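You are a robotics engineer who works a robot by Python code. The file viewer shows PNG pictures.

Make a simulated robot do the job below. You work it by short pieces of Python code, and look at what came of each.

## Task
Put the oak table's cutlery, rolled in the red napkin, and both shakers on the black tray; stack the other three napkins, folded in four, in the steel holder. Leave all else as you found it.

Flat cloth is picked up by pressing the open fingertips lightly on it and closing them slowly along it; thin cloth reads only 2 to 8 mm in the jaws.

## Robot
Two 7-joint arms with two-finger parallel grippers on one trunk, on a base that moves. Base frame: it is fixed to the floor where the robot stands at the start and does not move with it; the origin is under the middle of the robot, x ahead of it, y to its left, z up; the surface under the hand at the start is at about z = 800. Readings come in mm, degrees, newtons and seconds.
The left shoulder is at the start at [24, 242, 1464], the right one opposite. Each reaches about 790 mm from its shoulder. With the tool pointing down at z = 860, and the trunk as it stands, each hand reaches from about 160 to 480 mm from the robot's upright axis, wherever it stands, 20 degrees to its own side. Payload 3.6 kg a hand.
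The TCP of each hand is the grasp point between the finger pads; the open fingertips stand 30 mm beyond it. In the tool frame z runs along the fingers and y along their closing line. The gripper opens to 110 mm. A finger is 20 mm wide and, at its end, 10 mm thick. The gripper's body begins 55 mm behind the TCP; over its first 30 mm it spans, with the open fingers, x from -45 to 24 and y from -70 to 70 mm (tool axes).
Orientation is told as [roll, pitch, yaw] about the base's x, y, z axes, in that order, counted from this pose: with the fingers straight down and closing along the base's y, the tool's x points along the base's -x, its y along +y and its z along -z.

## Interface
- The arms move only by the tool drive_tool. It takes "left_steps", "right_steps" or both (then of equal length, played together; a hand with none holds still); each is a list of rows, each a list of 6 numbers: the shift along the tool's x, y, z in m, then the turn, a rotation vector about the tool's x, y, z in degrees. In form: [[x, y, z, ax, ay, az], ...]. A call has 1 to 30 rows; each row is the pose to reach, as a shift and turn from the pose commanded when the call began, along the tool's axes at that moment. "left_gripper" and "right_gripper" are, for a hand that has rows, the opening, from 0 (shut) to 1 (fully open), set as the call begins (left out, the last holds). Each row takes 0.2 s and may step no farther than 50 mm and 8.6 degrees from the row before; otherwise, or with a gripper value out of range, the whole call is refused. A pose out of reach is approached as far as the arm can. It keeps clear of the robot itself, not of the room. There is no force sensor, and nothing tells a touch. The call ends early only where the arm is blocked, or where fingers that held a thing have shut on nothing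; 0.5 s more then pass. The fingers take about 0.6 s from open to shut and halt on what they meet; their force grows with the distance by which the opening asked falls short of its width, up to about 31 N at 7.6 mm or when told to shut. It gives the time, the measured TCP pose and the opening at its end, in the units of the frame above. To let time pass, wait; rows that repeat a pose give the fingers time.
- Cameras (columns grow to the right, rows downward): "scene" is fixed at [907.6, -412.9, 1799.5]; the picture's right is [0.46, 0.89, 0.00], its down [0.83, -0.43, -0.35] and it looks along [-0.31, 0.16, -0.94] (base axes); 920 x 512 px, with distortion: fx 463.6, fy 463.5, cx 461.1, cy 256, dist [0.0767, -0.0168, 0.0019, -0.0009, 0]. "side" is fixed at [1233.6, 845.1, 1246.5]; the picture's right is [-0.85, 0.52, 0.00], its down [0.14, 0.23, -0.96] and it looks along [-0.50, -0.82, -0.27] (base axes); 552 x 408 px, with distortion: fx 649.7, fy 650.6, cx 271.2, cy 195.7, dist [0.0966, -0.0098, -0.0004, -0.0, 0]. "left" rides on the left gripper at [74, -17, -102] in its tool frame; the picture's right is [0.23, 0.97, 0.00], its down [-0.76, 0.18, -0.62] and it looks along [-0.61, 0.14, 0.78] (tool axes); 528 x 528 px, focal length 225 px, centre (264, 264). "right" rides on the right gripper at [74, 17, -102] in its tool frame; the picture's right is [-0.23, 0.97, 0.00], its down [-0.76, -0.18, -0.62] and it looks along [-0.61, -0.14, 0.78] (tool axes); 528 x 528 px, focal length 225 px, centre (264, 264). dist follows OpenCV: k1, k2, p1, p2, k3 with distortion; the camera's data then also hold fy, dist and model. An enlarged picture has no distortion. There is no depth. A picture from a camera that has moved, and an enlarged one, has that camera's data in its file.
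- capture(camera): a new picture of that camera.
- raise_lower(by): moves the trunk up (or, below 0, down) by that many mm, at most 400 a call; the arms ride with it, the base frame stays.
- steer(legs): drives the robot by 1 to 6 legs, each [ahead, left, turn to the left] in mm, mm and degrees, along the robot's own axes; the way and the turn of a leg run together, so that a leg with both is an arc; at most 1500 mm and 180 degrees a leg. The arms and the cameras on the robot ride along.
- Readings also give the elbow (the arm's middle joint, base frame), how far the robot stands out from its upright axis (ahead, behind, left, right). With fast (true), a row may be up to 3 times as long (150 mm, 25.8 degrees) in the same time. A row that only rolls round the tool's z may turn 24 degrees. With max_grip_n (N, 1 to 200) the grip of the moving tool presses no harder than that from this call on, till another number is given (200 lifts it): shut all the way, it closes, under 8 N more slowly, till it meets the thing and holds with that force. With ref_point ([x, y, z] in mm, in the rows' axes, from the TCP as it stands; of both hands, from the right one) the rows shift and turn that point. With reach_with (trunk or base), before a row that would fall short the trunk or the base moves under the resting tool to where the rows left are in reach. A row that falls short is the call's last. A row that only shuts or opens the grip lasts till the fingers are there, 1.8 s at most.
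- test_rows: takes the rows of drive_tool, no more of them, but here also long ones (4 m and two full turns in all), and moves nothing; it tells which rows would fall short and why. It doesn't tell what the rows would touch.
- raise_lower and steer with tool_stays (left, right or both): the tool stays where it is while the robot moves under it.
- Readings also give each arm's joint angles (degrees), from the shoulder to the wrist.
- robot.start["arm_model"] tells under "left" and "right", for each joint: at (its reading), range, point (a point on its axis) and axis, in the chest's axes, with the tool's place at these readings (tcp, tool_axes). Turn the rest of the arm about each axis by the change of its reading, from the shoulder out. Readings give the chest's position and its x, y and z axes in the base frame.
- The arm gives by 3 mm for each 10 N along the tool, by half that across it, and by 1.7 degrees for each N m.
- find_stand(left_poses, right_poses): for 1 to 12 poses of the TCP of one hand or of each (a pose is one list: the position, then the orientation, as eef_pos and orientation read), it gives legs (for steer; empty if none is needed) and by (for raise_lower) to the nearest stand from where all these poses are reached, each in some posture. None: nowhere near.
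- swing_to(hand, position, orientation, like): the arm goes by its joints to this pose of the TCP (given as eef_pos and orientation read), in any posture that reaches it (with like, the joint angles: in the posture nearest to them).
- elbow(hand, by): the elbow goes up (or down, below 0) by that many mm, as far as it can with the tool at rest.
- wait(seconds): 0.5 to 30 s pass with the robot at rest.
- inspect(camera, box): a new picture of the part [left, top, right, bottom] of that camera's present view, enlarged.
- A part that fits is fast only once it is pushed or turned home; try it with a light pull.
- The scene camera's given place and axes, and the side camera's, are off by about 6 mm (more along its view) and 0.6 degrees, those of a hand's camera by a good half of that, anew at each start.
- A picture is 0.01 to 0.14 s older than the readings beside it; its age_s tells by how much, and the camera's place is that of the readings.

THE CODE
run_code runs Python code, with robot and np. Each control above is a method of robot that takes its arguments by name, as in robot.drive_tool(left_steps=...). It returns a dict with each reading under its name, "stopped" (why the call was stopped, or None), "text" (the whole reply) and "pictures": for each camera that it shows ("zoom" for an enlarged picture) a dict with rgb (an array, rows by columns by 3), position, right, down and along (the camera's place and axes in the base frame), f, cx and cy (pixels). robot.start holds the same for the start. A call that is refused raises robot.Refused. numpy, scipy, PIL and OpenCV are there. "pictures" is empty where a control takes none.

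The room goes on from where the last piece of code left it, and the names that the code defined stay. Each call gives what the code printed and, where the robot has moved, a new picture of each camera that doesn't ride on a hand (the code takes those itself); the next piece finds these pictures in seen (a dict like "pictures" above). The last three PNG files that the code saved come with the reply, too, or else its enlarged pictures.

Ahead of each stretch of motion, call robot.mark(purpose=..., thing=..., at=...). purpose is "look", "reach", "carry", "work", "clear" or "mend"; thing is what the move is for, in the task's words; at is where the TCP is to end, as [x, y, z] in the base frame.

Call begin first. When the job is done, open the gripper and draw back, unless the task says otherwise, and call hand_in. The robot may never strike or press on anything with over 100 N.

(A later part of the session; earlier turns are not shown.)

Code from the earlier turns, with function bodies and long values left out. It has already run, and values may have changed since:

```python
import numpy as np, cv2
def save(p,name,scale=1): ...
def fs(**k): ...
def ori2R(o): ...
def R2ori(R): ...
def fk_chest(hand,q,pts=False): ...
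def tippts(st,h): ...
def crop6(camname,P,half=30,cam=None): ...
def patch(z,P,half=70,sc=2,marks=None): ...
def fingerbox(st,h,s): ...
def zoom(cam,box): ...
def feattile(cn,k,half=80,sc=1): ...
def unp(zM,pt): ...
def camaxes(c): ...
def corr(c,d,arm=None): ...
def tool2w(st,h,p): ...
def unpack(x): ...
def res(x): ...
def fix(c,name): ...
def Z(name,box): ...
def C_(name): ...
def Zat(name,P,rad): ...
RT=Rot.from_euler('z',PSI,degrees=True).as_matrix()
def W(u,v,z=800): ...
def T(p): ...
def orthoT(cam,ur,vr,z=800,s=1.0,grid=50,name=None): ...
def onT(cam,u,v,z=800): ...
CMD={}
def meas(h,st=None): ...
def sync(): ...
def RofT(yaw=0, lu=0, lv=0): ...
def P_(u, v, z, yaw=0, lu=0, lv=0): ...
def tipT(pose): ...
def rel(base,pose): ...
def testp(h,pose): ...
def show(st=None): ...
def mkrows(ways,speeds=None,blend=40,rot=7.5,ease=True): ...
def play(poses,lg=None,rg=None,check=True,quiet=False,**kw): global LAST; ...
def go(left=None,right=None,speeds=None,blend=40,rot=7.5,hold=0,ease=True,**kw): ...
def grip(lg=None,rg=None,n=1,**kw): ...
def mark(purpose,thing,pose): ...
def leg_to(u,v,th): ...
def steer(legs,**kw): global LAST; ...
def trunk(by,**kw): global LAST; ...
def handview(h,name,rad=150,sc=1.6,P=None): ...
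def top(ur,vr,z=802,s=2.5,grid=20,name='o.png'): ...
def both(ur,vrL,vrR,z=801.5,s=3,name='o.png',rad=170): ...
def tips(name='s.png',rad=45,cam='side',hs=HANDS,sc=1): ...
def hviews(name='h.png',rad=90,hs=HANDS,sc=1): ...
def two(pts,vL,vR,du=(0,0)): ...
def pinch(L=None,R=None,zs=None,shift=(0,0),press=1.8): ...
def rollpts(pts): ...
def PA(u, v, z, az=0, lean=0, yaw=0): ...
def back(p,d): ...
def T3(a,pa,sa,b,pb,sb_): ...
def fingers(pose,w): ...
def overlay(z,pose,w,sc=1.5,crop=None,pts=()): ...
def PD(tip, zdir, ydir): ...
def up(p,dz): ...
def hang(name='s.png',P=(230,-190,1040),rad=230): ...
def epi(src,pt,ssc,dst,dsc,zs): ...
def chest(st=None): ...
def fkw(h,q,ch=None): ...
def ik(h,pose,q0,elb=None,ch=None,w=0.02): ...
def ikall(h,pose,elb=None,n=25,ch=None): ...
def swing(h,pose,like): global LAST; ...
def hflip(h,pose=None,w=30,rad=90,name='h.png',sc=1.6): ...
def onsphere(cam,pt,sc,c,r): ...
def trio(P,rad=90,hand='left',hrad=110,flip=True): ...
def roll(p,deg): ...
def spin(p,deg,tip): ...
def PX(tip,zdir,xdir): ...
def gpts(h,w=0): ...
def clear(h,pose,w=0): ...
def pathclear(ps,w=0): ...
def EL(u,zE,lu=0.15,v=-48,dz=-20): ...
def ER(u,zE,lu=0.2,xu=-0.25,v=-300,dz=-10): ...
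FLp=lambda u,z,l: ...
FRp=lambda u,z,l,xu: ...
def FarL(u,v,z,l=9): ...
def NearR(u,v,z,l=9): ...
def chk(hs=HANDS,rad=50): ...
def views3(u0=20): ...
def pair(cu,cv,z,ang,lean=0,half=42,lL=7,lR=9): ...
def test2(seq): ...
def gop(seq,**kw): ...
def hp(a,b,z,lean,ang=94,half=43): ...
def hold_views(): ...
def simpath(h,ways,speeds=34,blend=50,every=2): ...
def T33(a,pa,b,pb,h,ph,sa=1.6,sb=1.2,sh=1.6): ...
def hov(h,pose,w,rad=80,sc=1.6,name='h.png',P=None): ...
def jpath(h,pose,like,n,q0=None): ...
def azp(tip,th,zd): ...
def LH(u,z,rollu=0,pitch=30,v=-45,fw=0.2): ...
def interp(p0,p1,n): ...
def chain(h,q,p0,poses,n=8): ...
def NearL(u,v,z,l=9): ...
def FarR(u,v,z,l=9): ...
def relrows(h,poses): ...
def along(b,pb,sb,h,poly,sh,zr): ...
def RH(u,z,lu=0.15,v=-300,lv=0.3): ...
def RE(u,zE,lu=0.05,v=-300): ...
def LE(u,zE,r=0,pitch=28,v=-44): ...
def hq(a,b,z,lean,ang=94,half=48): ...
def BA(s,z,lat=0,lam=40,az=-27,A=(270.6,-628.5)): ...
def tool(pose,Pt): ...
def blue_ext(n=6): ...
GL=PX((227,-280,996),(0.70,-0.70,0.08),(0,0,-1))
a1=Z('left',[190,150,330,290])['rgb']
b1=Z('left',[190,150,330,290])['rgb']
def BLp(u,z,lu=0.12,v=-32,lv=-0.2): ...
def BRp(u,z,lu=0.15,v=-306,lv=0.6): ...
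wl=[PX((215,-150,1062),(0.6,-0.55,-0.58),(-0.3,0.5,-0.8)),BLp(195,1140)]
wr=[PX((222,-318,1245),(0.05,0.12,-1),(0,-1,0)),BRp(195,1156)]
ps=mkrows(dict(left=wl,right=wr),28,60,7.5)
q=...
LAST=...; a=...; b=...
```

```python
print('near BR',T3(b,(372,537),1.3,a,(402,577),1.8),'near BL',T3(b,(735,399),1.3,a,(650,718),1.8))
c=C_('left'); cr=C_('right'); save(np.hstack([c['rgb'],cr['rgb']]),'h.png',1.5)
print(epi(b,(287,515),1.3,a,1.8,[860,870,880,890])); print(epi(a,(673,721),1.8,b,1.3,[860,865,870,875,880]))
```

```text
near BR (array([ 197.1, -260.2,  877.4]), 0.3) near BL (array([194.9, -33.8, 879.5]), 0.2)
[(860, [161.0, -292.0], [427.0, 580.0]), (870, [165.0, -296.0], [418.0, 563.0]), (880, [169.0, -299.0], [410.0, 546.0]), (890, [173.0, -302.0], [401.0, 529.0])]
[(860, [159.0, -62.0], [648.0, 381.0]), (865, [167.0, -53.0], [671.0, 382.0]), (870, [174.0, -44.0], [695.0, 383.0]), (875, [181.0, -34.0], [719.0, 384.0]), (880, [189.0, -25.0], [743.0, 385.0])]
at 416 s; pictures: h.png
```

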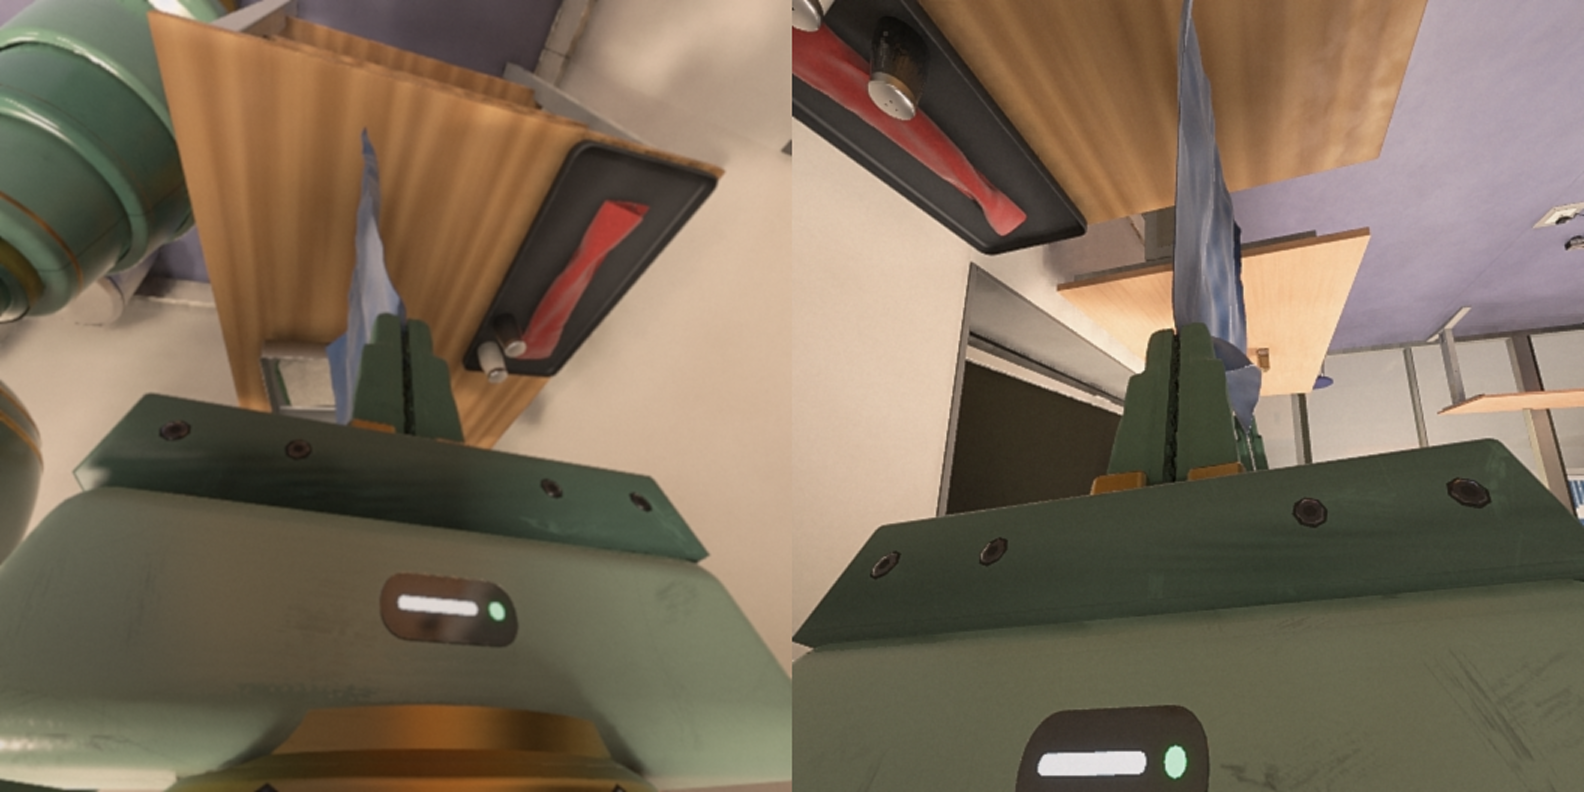

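```python
def BL(u,zE,lu=0.03): return BLp(u,zE-28,lu,v=-30)
def BR(u,zE,lu=0.05): return BRp(u,zE-12,lu,v=-309,lv=0.55)
fl=[BLp(215,908,0.2,-30),BLp(152,884,0.4,-30),BLp(110,848,0.55,-30),BLp(96,819,0.6,-30)]
fr=[BRp(205,920,0.2,-309,0.52),BRp(140,892,0.36,-309,0.48),BRp(94,852,0.5,-309,0.42),BRp(78,820,0.56,-309,0.38)]
for p,q_ in zip(fl,fr): print(clear('left',p,18),clear('right',q_,18))
trunk(-55)
pts=[(62,1112),(38,1092),(82,1066),(142,1014),(212,946),(270,932)]
wl=[BL(*p) for p in pts[:-1]]+[BL(*pts[-1],0.12)]; wr=[BR(*p) for p in pts[:-1]]+[BR(*pts[-1],0.12)]
ps=mkrows(dict(left=wl,right=wr),speeds=[24,13,16,20,20,18],blend=[30,12,25,30,25]); pathclear(ps)
mark('work','blue napkin',wr[-1])
play(ps)
a=Zat('side',W(160,-165,860),170); save(a,'s.png',1.8)
zz=top((-10,300),(-360,10),z=802,s=2.6)
hviews(rad=200)
```

```text
{'table': 172, 'holder': 320, 'shakers': 312, 'wall': 797, 'tip': np.float64(103.3)} {'table': 167, 'holder': 77, 'shakers': 230, 'wall': 376, 'tip': np.float64(112.6)}
{'table': 130, 'holder': 320, 'shakers': 359, 'wall': 797, 'tip': np.float64(75.7)} {'table': 129, 'holder': 58, 'shakers': 294, 'wall': 385, 'tip': np.float64(82.3)}
{'table': 77, 'holder': 314, 'shakers': 395, 'wall': 797, 'tip': np.float64(37.1)} {'table': 78, 'holder': 37, 'shakers': 340, 'wall': 394, 'tip': np.float64(40.4)}
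{'table': 42, 'holder': 310, 'shakers': 407, 'wall': 797, 'tip': np.float64(7.2)} {'table': 42, 'holder': 24, 'shakers': 357, 'wall': 400, 'tip': np.float64(7.6)}
t 417.3 stopped None
left tip [ 194.3  -32.4 1085.9] cmd [ 194.3  -32.4 1085.9] ori [7.1, -11.6, -97.1] open 1.9 elb [  -7.  242. 1280.] q [69.6, 53.6, -71.9, 115.1, 107.9, -97.9, -2.1]
right tip [ 194.5 -306.3 1102.9] cmd [ 194.5 -306.3 1102.9] ori [-8.9, -37.5, 84.2] open 1.6 elb [   7. -680. 1232.] q [58.6, 45.6, -63.3, 115.9, 99.2, -74.6, -4.3]
base [-233. -235.] 0.4 chest [-219. -235. 1352.] bow 2.3 [-465.0, 298.0]
left {'table': 174, 'holder': 317, 'shakers': 279, 'wall': 795, 'tip': np.float64(101.9)}
right {'table': 166, 'holder': 76, 'shakers': 167, 'wall': 362, 'tip': np.float64(114.4)}
t 422.9 stopped None
left tip [271.2 -29.5 903.9] cmd [270. -30. 904.] ori [7.3, -11.4, -97.5] open 1.9 elb [  14.  173. 1195.] q [54.5, 37.0, -73.4, 78.6, 88.2, -76.0, -31.0]
right tip [ 270.  -309.9  919. ] cmd [ 270. -309.  920.] ori [-6.3, -33.7, 83.7] open 1.6 elb [  21. -602. 1165.] q [49.4, 28.8, -67.0, 75.5, 95.7, -63.5, -37.8]
base [-233. -235.] 0.4 chest [-218. -235. 1352.] bow 2.3 [-465.0, 298.0]
at 423 s; pictures: scene, side, s.png, o.png, h.png
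```

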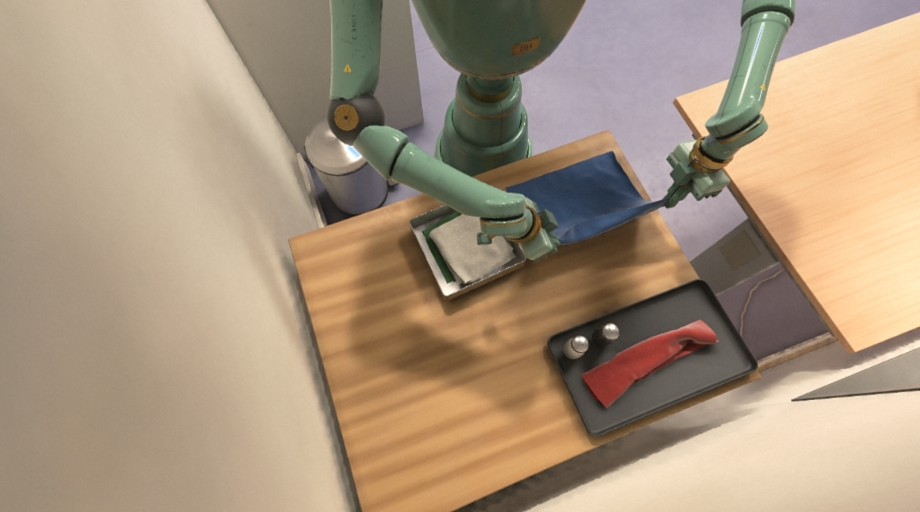

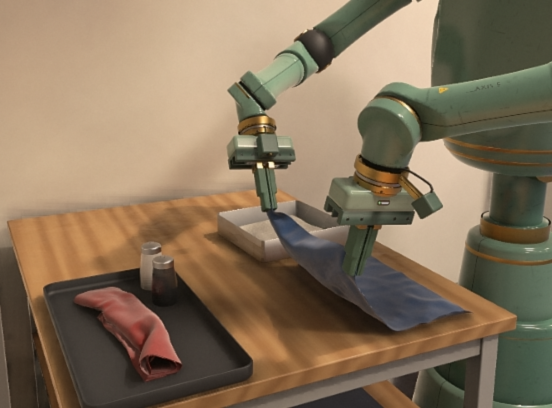

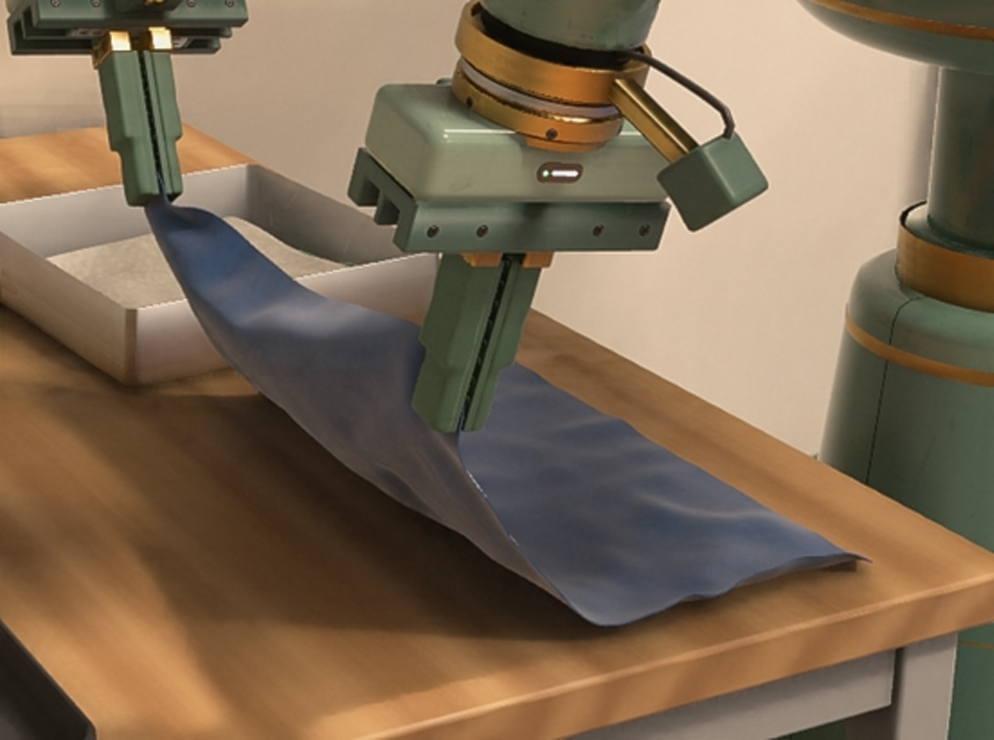

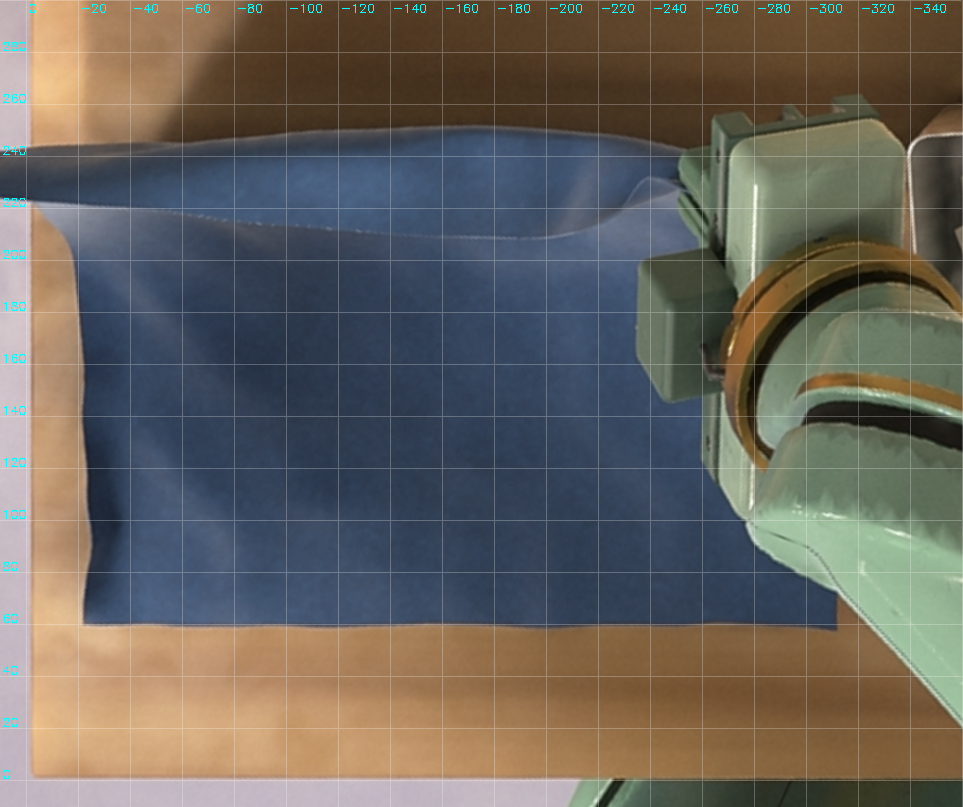

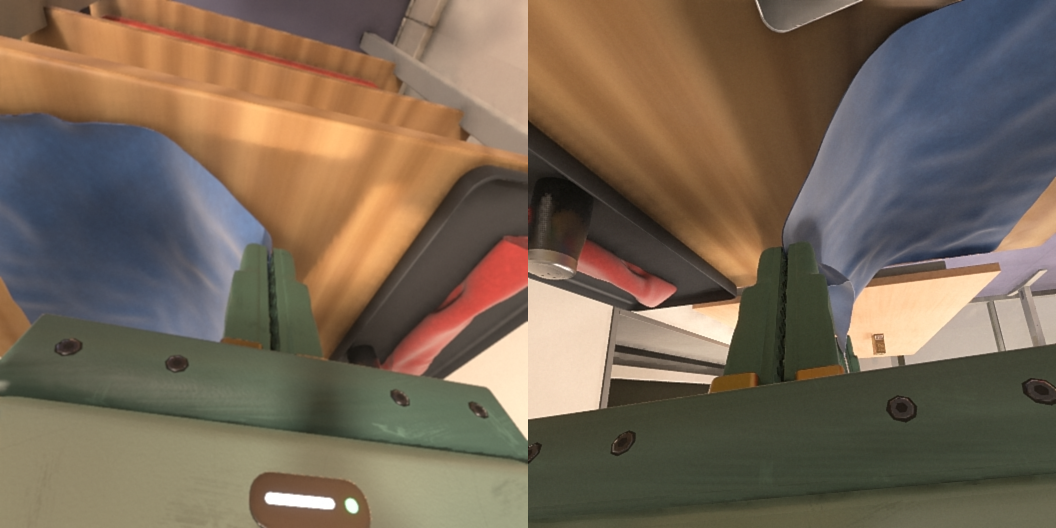

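```python
fl=[BLp(220,908,0.2,-30),BLp(158,884,0.4,-30),BLp(117,848,0.55,-30),BLp(102,819,0.6,-30)]
fr=[BRp(209,920,0.2,-310,0.52),BRp(145,892,0.36,-310,0.48),BRp(101,852,0.5,-310,0.42),BRp(86,820,0.56,-310,0.38)]
ps=mkrows(dict(left=fl,right=fr),speeds=[22,22,18,11],blend=30); pathclear(ps,18)
mark('work','blue napkin',fr[-1])
play(ps)
a=Zat('side',W(130,-140,820),135); save(a,'s.png',1.8)
zz=top((10,240),(-350,10),z=806,s=3)
hviews(rad=130,sc=1.4)
```

```text
left {'table': 42, 'holder': 310, 'shakers': 279, 'wall': 797, 'tip': np.float64(7.2)}
right {'table': 42, 'holder': 23, 'shakers': 175, 'wall': 370, 'tip': np.float64(7.6)}
t 426.9 stopped None
left tip [103.1 -28.8 818.7] cmd [102. -30. 819.] ori [38.2, -9.0, -102.9] open 1.9 elb [-152.  231. 1138.] q [12.8, 50.6, -70.8, 107.9, -0.6, -49.5, 8.5]
right tip [  84.8 -310.4  820.1] cmd [  86. -310.  820.] ori [-31.3, -30.3, 79.1] open 1.6 elb [-178. -629. 1079.] q [3.5, 33.9, -60.8, 105.3, 1.8, -46.5, 12.4]
base [-233. -235.] 0.4 chest [-219. -235. 1352.] bow 2.3 [-465.0, 298.0]
at 427 s; pictures: scene, side, s.png, o.png, h.png
```

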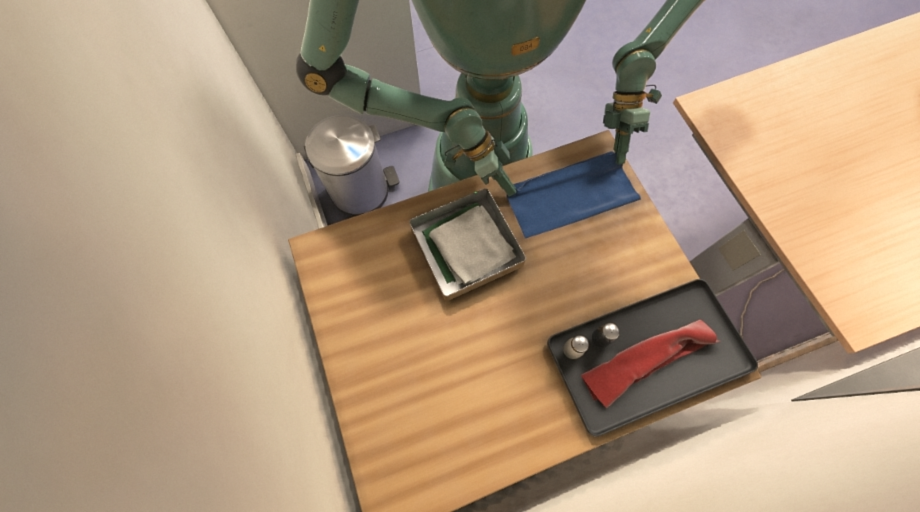

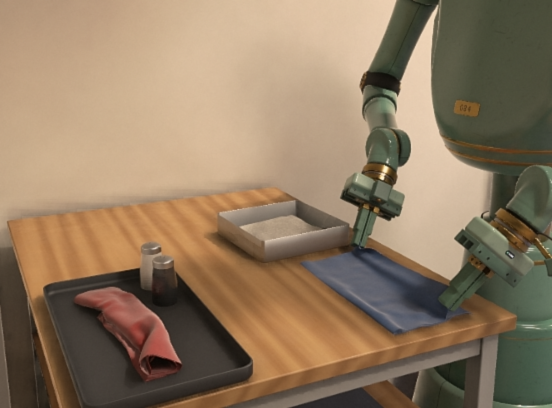

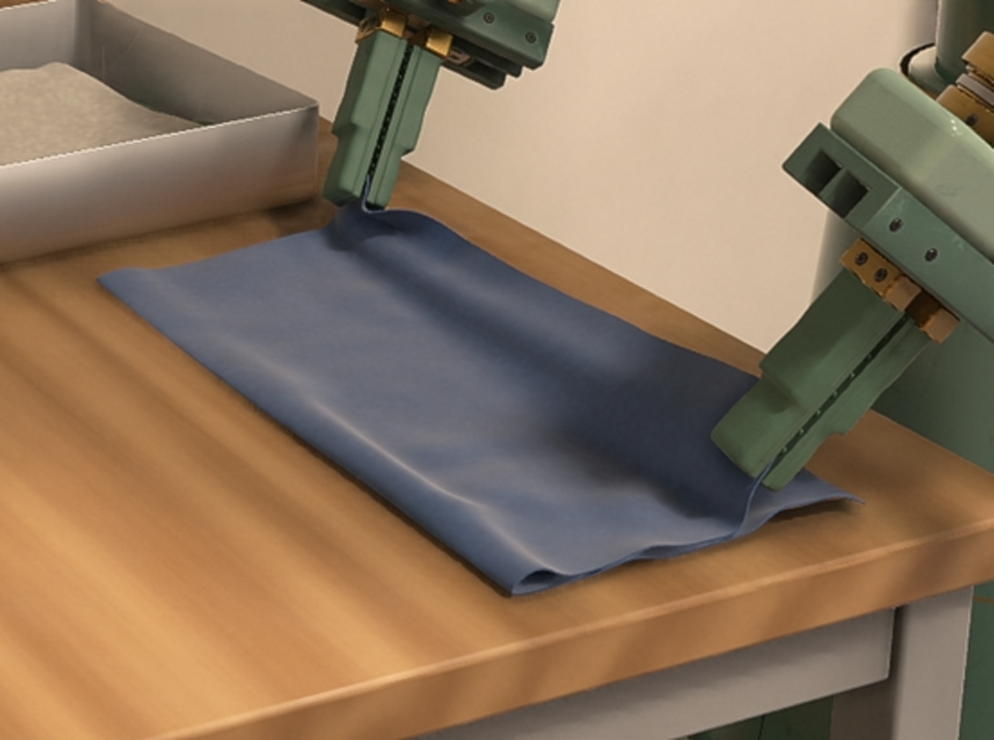

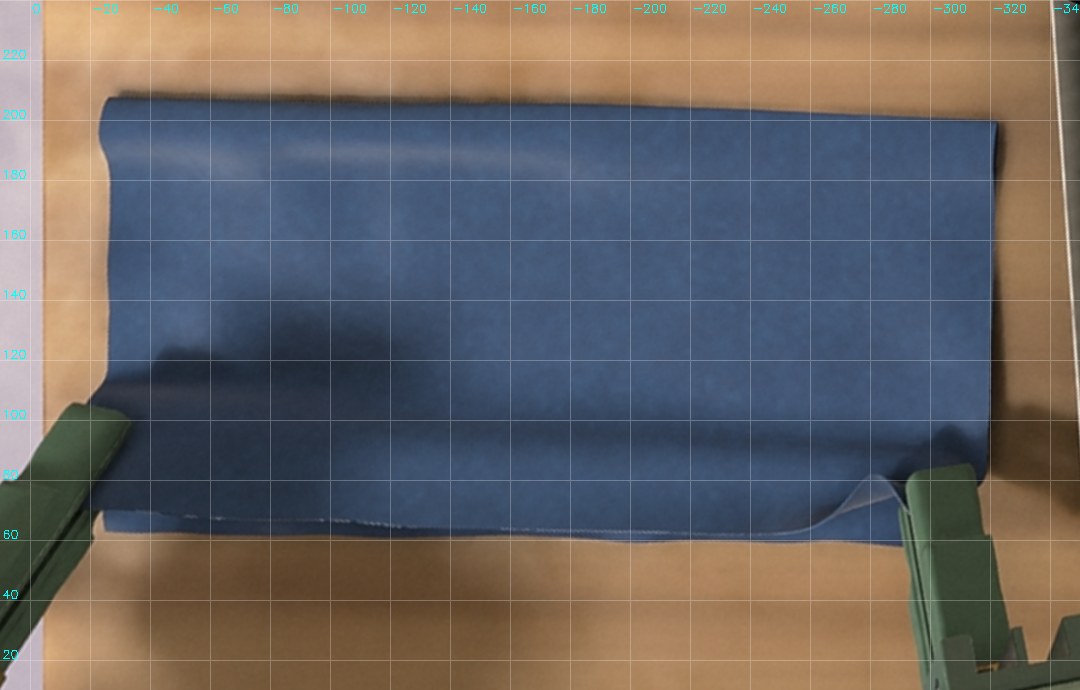

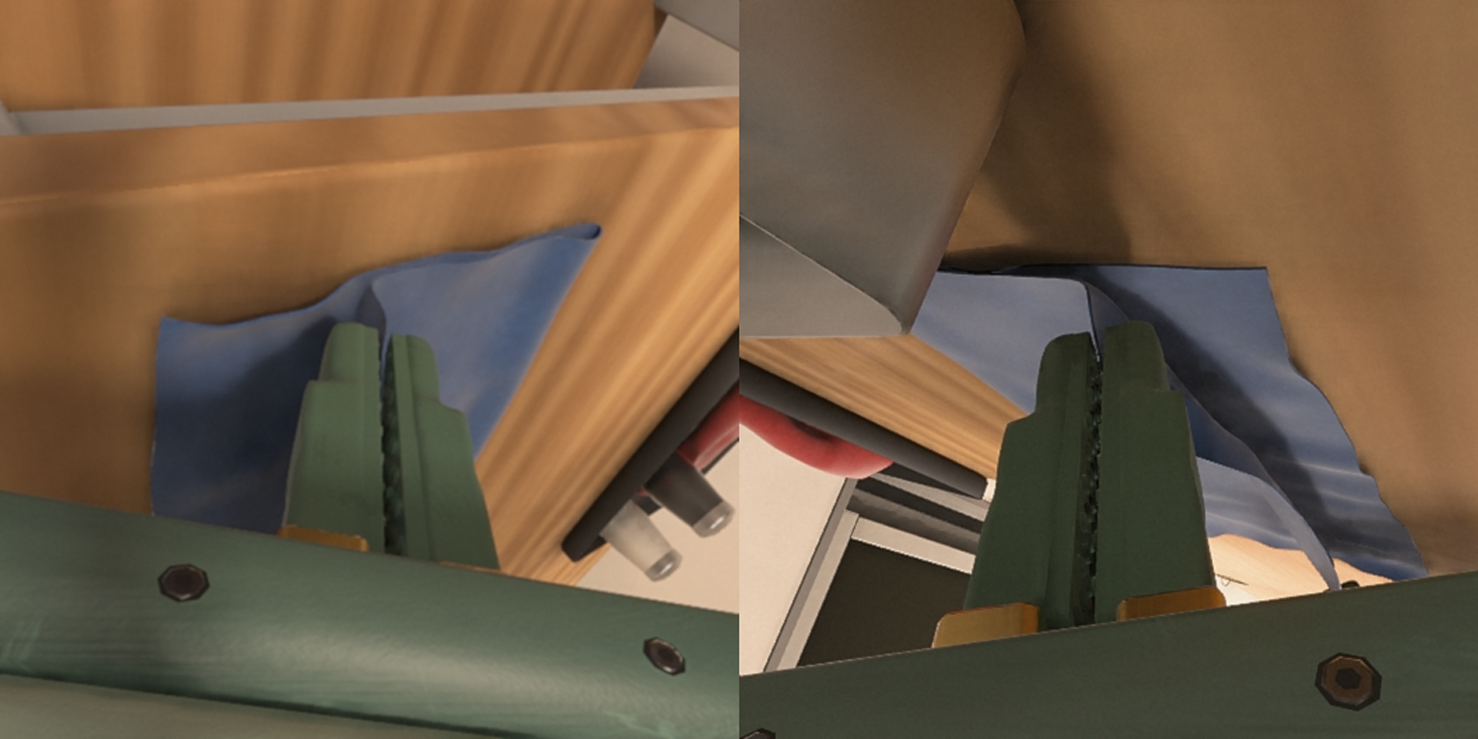

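```python
l0=CMD['left']; r0=CMD['right']
mark('clear','blue napkin',back(r0,45))
grip(lg=18,rg=18,quiet=True)
def off(p,d): return p[0]+RT@np.array(d,float),p[1]
go(left=[off(back(l0,48),(-6,0,0))],right=[off(back(r0,45),(-4,0,3))],speeds=16)
a=Zat('side',W(130,-140,820),135); save(a,'s.png',1.8)
zz=top((10,240),(-350,10),z=804,s=3)
```

```text
t 429.0 stopped None
left tip [ 68.8 -18.9 855.9] cmd [ 67.2 -20.4 856.2] ori [38.4, -9.1, -103.0] open 17.8 elb [-169.  257. 1165.] q [9.2, 57.8, -70.8, 119.6, -1.8, -55.0, 12.6]
right tip [  57.  -328.1  856.1] cmd [  56.8 -327.1  856.1] ori [-31.3, -30.3, 79.1] open 17.6 elb [-198. -658. 1096.] q [-1.4, 40.1, -59.1, 117.1, 2.7, -52.0, 14.1]
base [-233. -235.] 0.4 chest [-219. -235. 1352.] bow 2.3 [-465.0, 298.0]
at 429 s; pictures: scene, side, s.png, o.png
```

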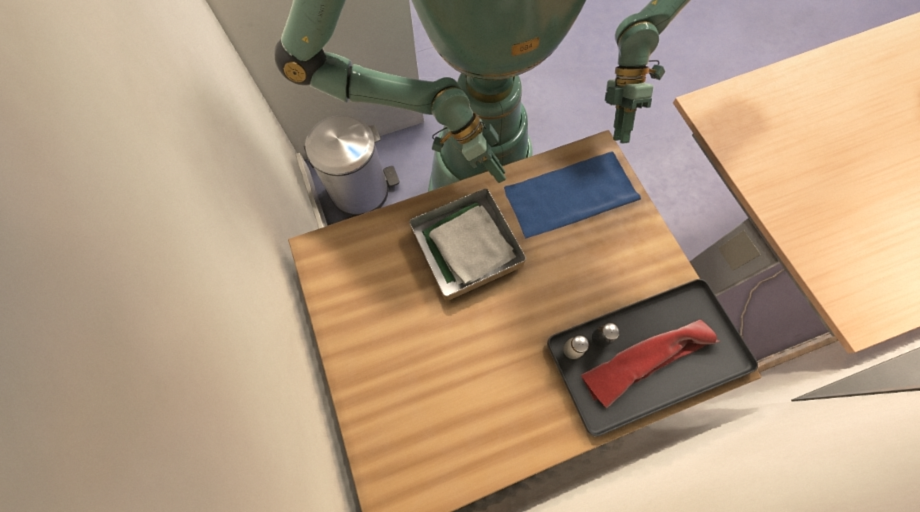

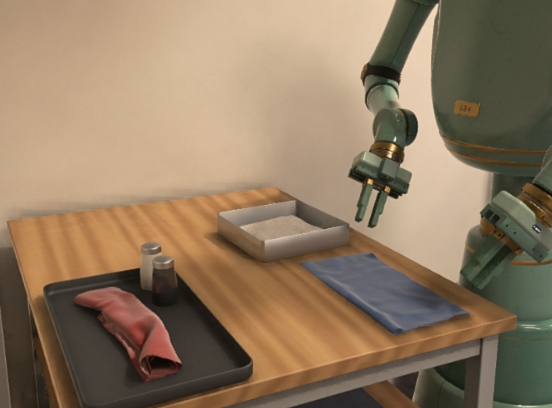

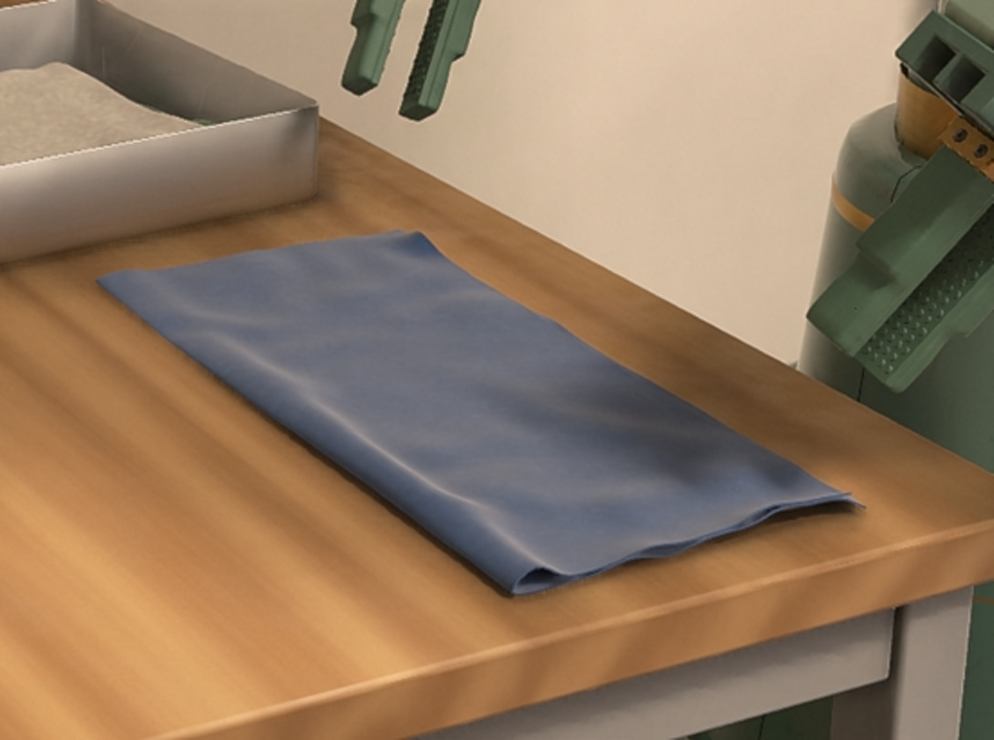

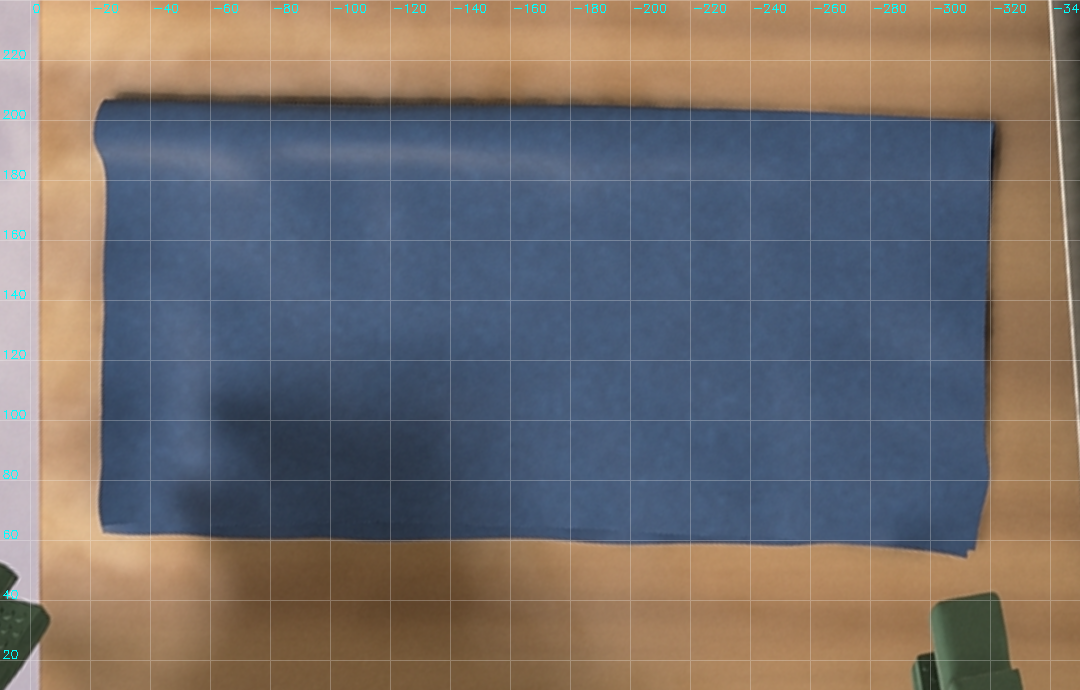

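```python
PG=pair(136.5,-174,835,-1.2,0,49.5,7,8)
wl=[PX((130,-75,893),(0.25,-0.1,-0.95),(0.7,0.7,0)),up(PG[0],38),PG[0]]
wr=[PX((68,-275,893),(0.35,0.2,-0.9),(-0.7,-0.7,0)),up(PG[1],38),PG[1]]
ps=mkrows(dict(left=wl,right=wr),[34,34,18],[50,25],7.8); pathclear(ps,40)
mark('reach','blue napkin',up(PG[1],-34))
if play(ps,lg=42,rg=42):
    PP=pair(136.5,-174,801,-1.2,0,49.5,7,8); print(testp('left',PP[0]),testp('right',PP[1]))
    zc=Z('right',[0,100,528,400]); orthoT(zc,(30,150),(-340,0),z=803,s=4,grid=10,name='h.png')
    zc=Z('left',[0,80,528,400]); orthoT(zc,(110,230),(-340,0),z=803,s=4,grid=10,name='o.png')
```

```text
left {'table': 85, 'holder': 137, 'shakers': 188, 'wall': 620, 'tip': np.float64(34.3)}
right {'table': 83, 'holder': 29, 'shakers': 335, 'wall': 389, 'tip': np.float64(34.6)}
t 433.3 stopped None
left tip [ 187.4 -168.8  834.5] cmd [ 186.  -170.   834.5] ori [-0.1, -6.9, 172.9] open 41.9 elb [  50.   41. 1165.] q [55.5, 11.4, -88.1, 64.2, 90.5, -88.4, -99.6]
right tip [  89.9 -179.3  834.9] cmd [  90. -178.  835.] ori [-0.1, -8.1, -7.0] open 41.6 elb [ -95. -422. 1060.] q [18.8, -5.2, -58.3, 81.2, 39.8, -110.0, 95.3]
base [-233. -235.] 0.4 chest [-218. -235. 1352.] bow 2.3 [-465.0, 298.0]
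every row is in reach every row is in reach
at 433 s; pictures: scene, side, h.png, o.png
```

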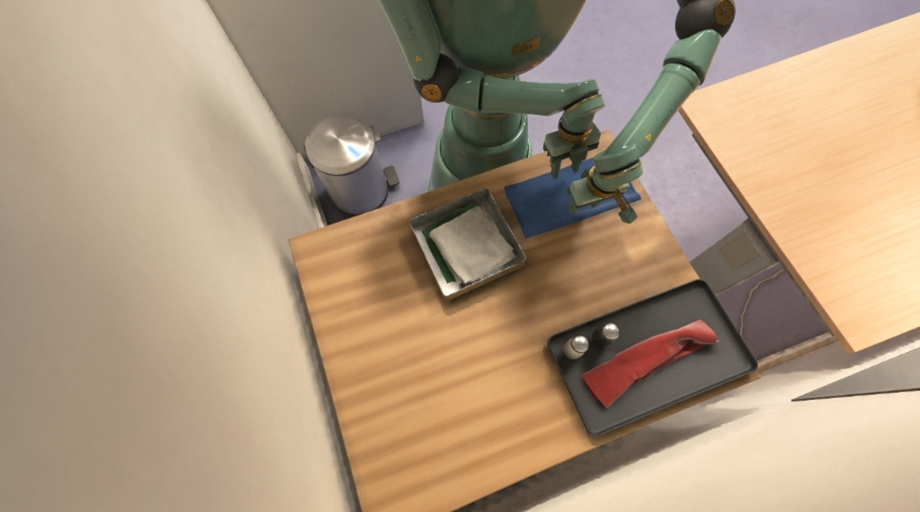

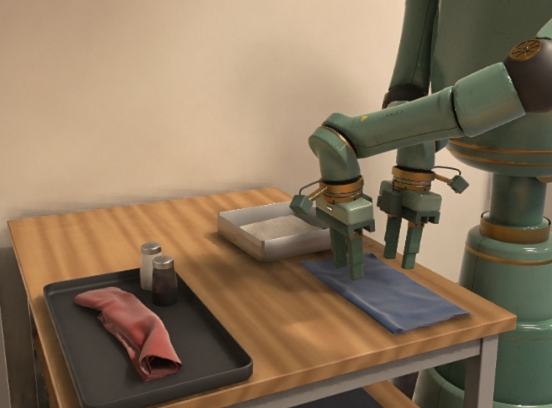

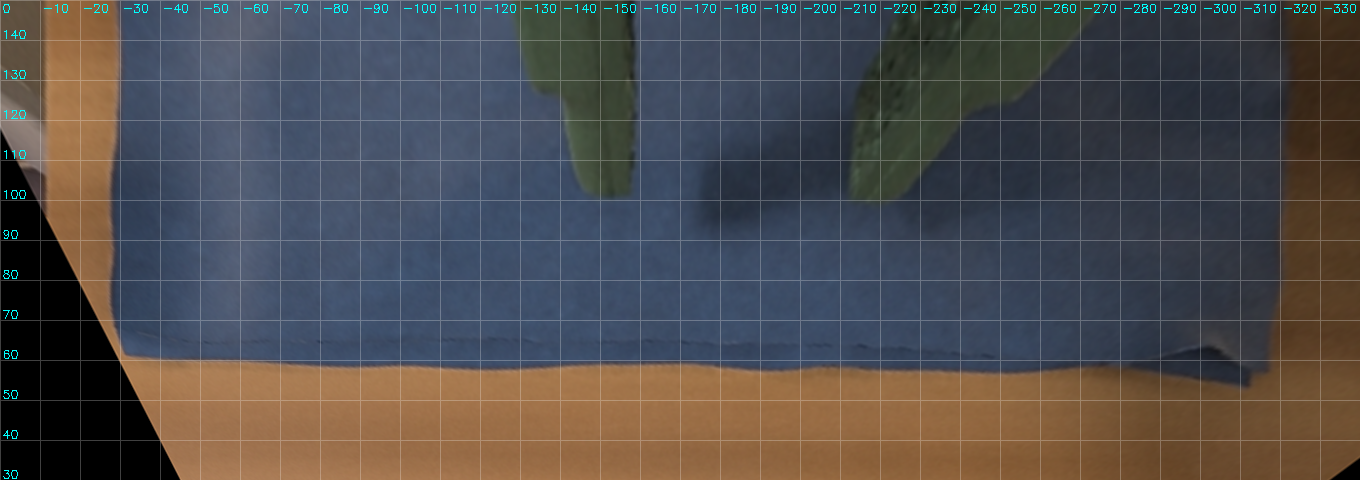

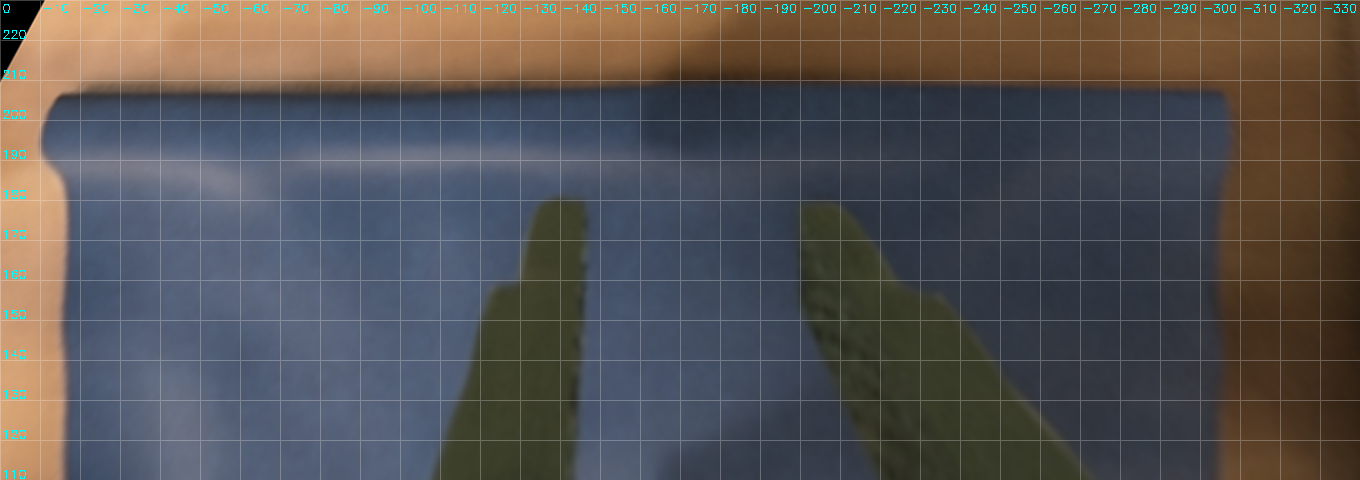

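```python
show()
z=Zat('scene',W(136,-172,800),230); save(z,'o.png',1.3)
z=Zat('side',W(136,-172,820),230); save(z,'s.png',1.6)
hviews('h.png',rad=200,sc=1.2)
```

```text
t 433.3 stopped None
left tip [ 187.4 -168.8  834.5] cmd [ 186.  -170.   834.5] ori [-0.1, -6.9, 172.9] open 41.9 elb [  50.   41. 1165.] q [55.5, 11.4, -88.1, 64.2, 90.5, -88.4, -99.6]
right tip [  89.9 -179.3  834.9] cmd [  90. -178.  835.] ori [-0.1, -8.1, -7.0] open 41.6 elb [ -95. -422. 1060.] q [18.8, -5.2, -58.3, 81.2, 39.8, -110.0, 95.3]
base [-233. -235.] 0.4 chest [-218. -235. 1352.] bow 2.3 [-465.0, 298.0]
at 433 s; pictures: o.png, s.png, h.png
```

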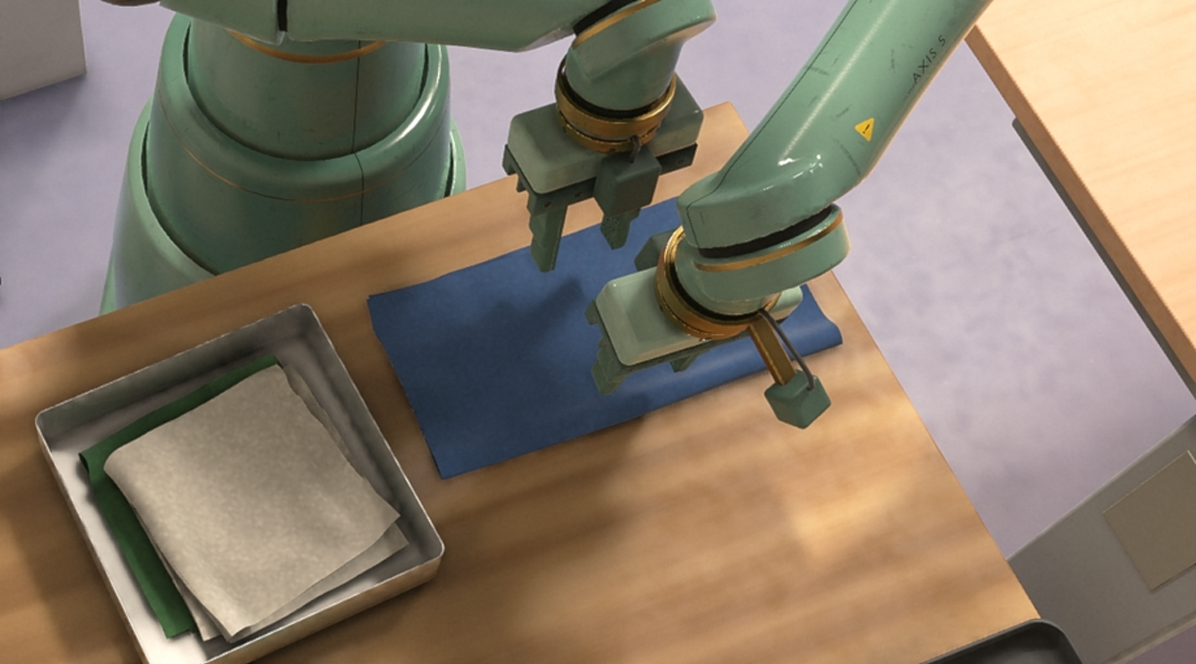

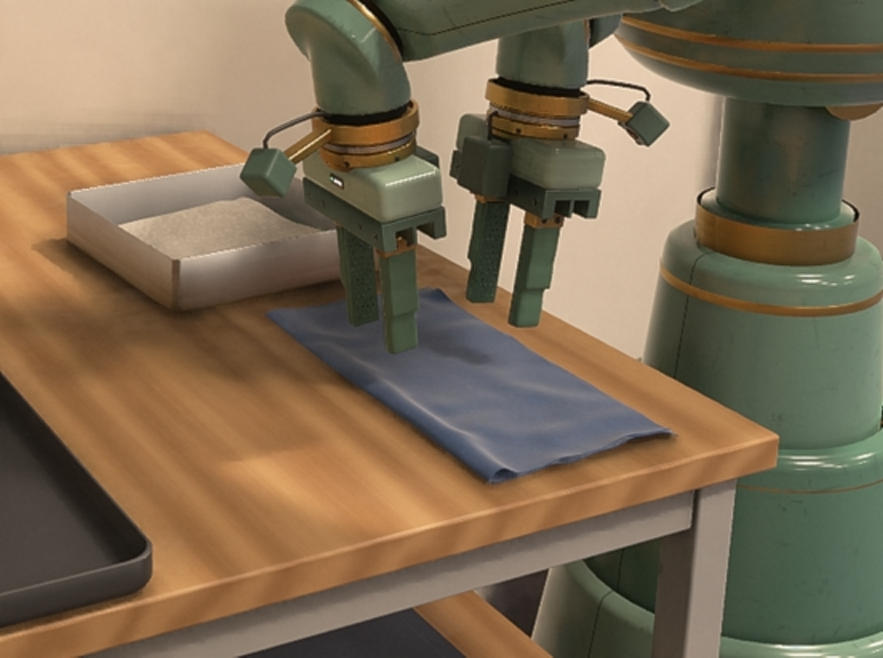

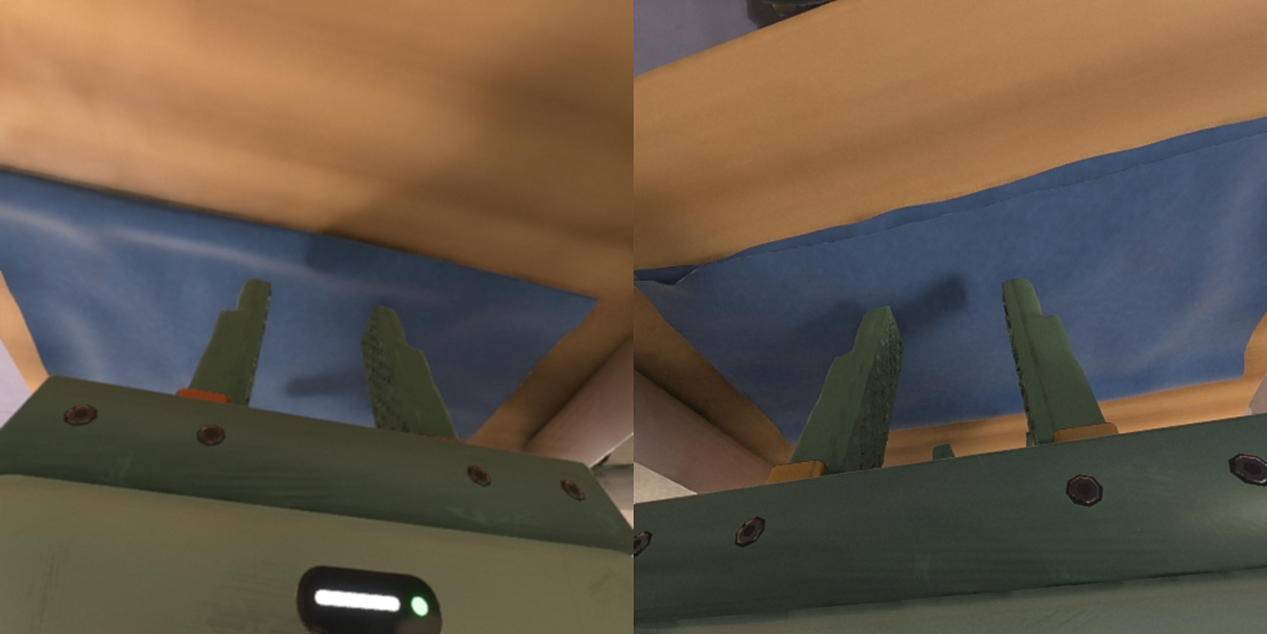

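```python
PP=pair(136.5,-171,801,0.5,0,51,7,8)
print([tipT(p).round(1) for p in PP])
mark('reach','blue napkin',PP[0])
r=go(left=[up(PP[0],7),PP[0]],right=[up(PP[1],7),PP[1]],speeds=[14,6])
r=grip(lg=0,rg=0,n=1,max_grip_n=7.5)
r=grip(lg=0,rg=0,n=1,max_grip_n=200)
z=Zat('side',W(136,-172,820),200); save(z,'s.png',1.6)
hviews('h.png',rad=130,sc=1.4)
```

```text
[array([ 187.5, -165.6,  800.5]), array([  88.5, -176.4,  801. ])]
t 434.6 stopped None
left tip [ 188.9 -164.3  801.8] cmd [ 187.5 -165.6  800.5] ori [-0.2, -7.0, 174.7] open 41.9 elb [  42.   25. 1152.] q [52.6, 8.5, -87.6, 55.5, 87.7, -83.3, -104.7]
right tip [  87.5 -177.4  802.4] cmd [  88.5 -176.4  801. ] ori [-0.2, -8.0, -5.2] open 41.6 elb [ -91. -422. 1062.] q [19.9, -5.2, -61.2, 74.2, 37.0, -100.7, 91.2]
base [-233. -235.] 0.4 chest [-219. -235. 1352.] bow 2.3 [-465.0, 298.0]
t 437.4 stopped None
left tip [ 188.6 -164.7  801.7] cmd [ 187.5 -165.6  800.5] ori [-0.1, -6.8, 174.7] open 2.4 elb [  41.   26. 1152.] q [52.5, 8.5, -87.5, 55.8, 87.4, -83.2, -104.5]
right tip [  88.1 -176.5  802.2] cmd [  88.5 -176.4  801. ] ori [0.2, -8.1, -5.2] open 3.2 elb [ -91. -423. 1061.] q [19.9, -5.0, -61.1, 74.4, 36.9, -100.1, 90.9]
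base [-233. -235.] 0.4 chest [-219. -235. 1352.] bow 2.3 [-465.0, 298.0]
t 437.7 stopped None
left tip [ 188.6 -164.7  801.7] cmd [ 187.5 -165.6  800.5] ori [-0.1, -6.8, 174.7] open 2.4 elb [  42.   26. 1152.] q [52.5, 8.5, -87.5, 55.8, 87.4, -83.3, -104.5]
right tip [  88.2 -176.6  802.2] cmd [  88.5 -176.4  801. ] ori [0.2, -8.1, -5.2] open 3.2 elb [ -91. -423. 1061.] q [19.9, -5.0, -61.2, 74.4, 36.9, -100.1, 90.9]
base [-233. -235.] 0.4 chest [-219. -235. 1352.] bow 2.3 [-465.0, 298.0]
at 438 s; pictures: scene, side, s.png, h.png
```

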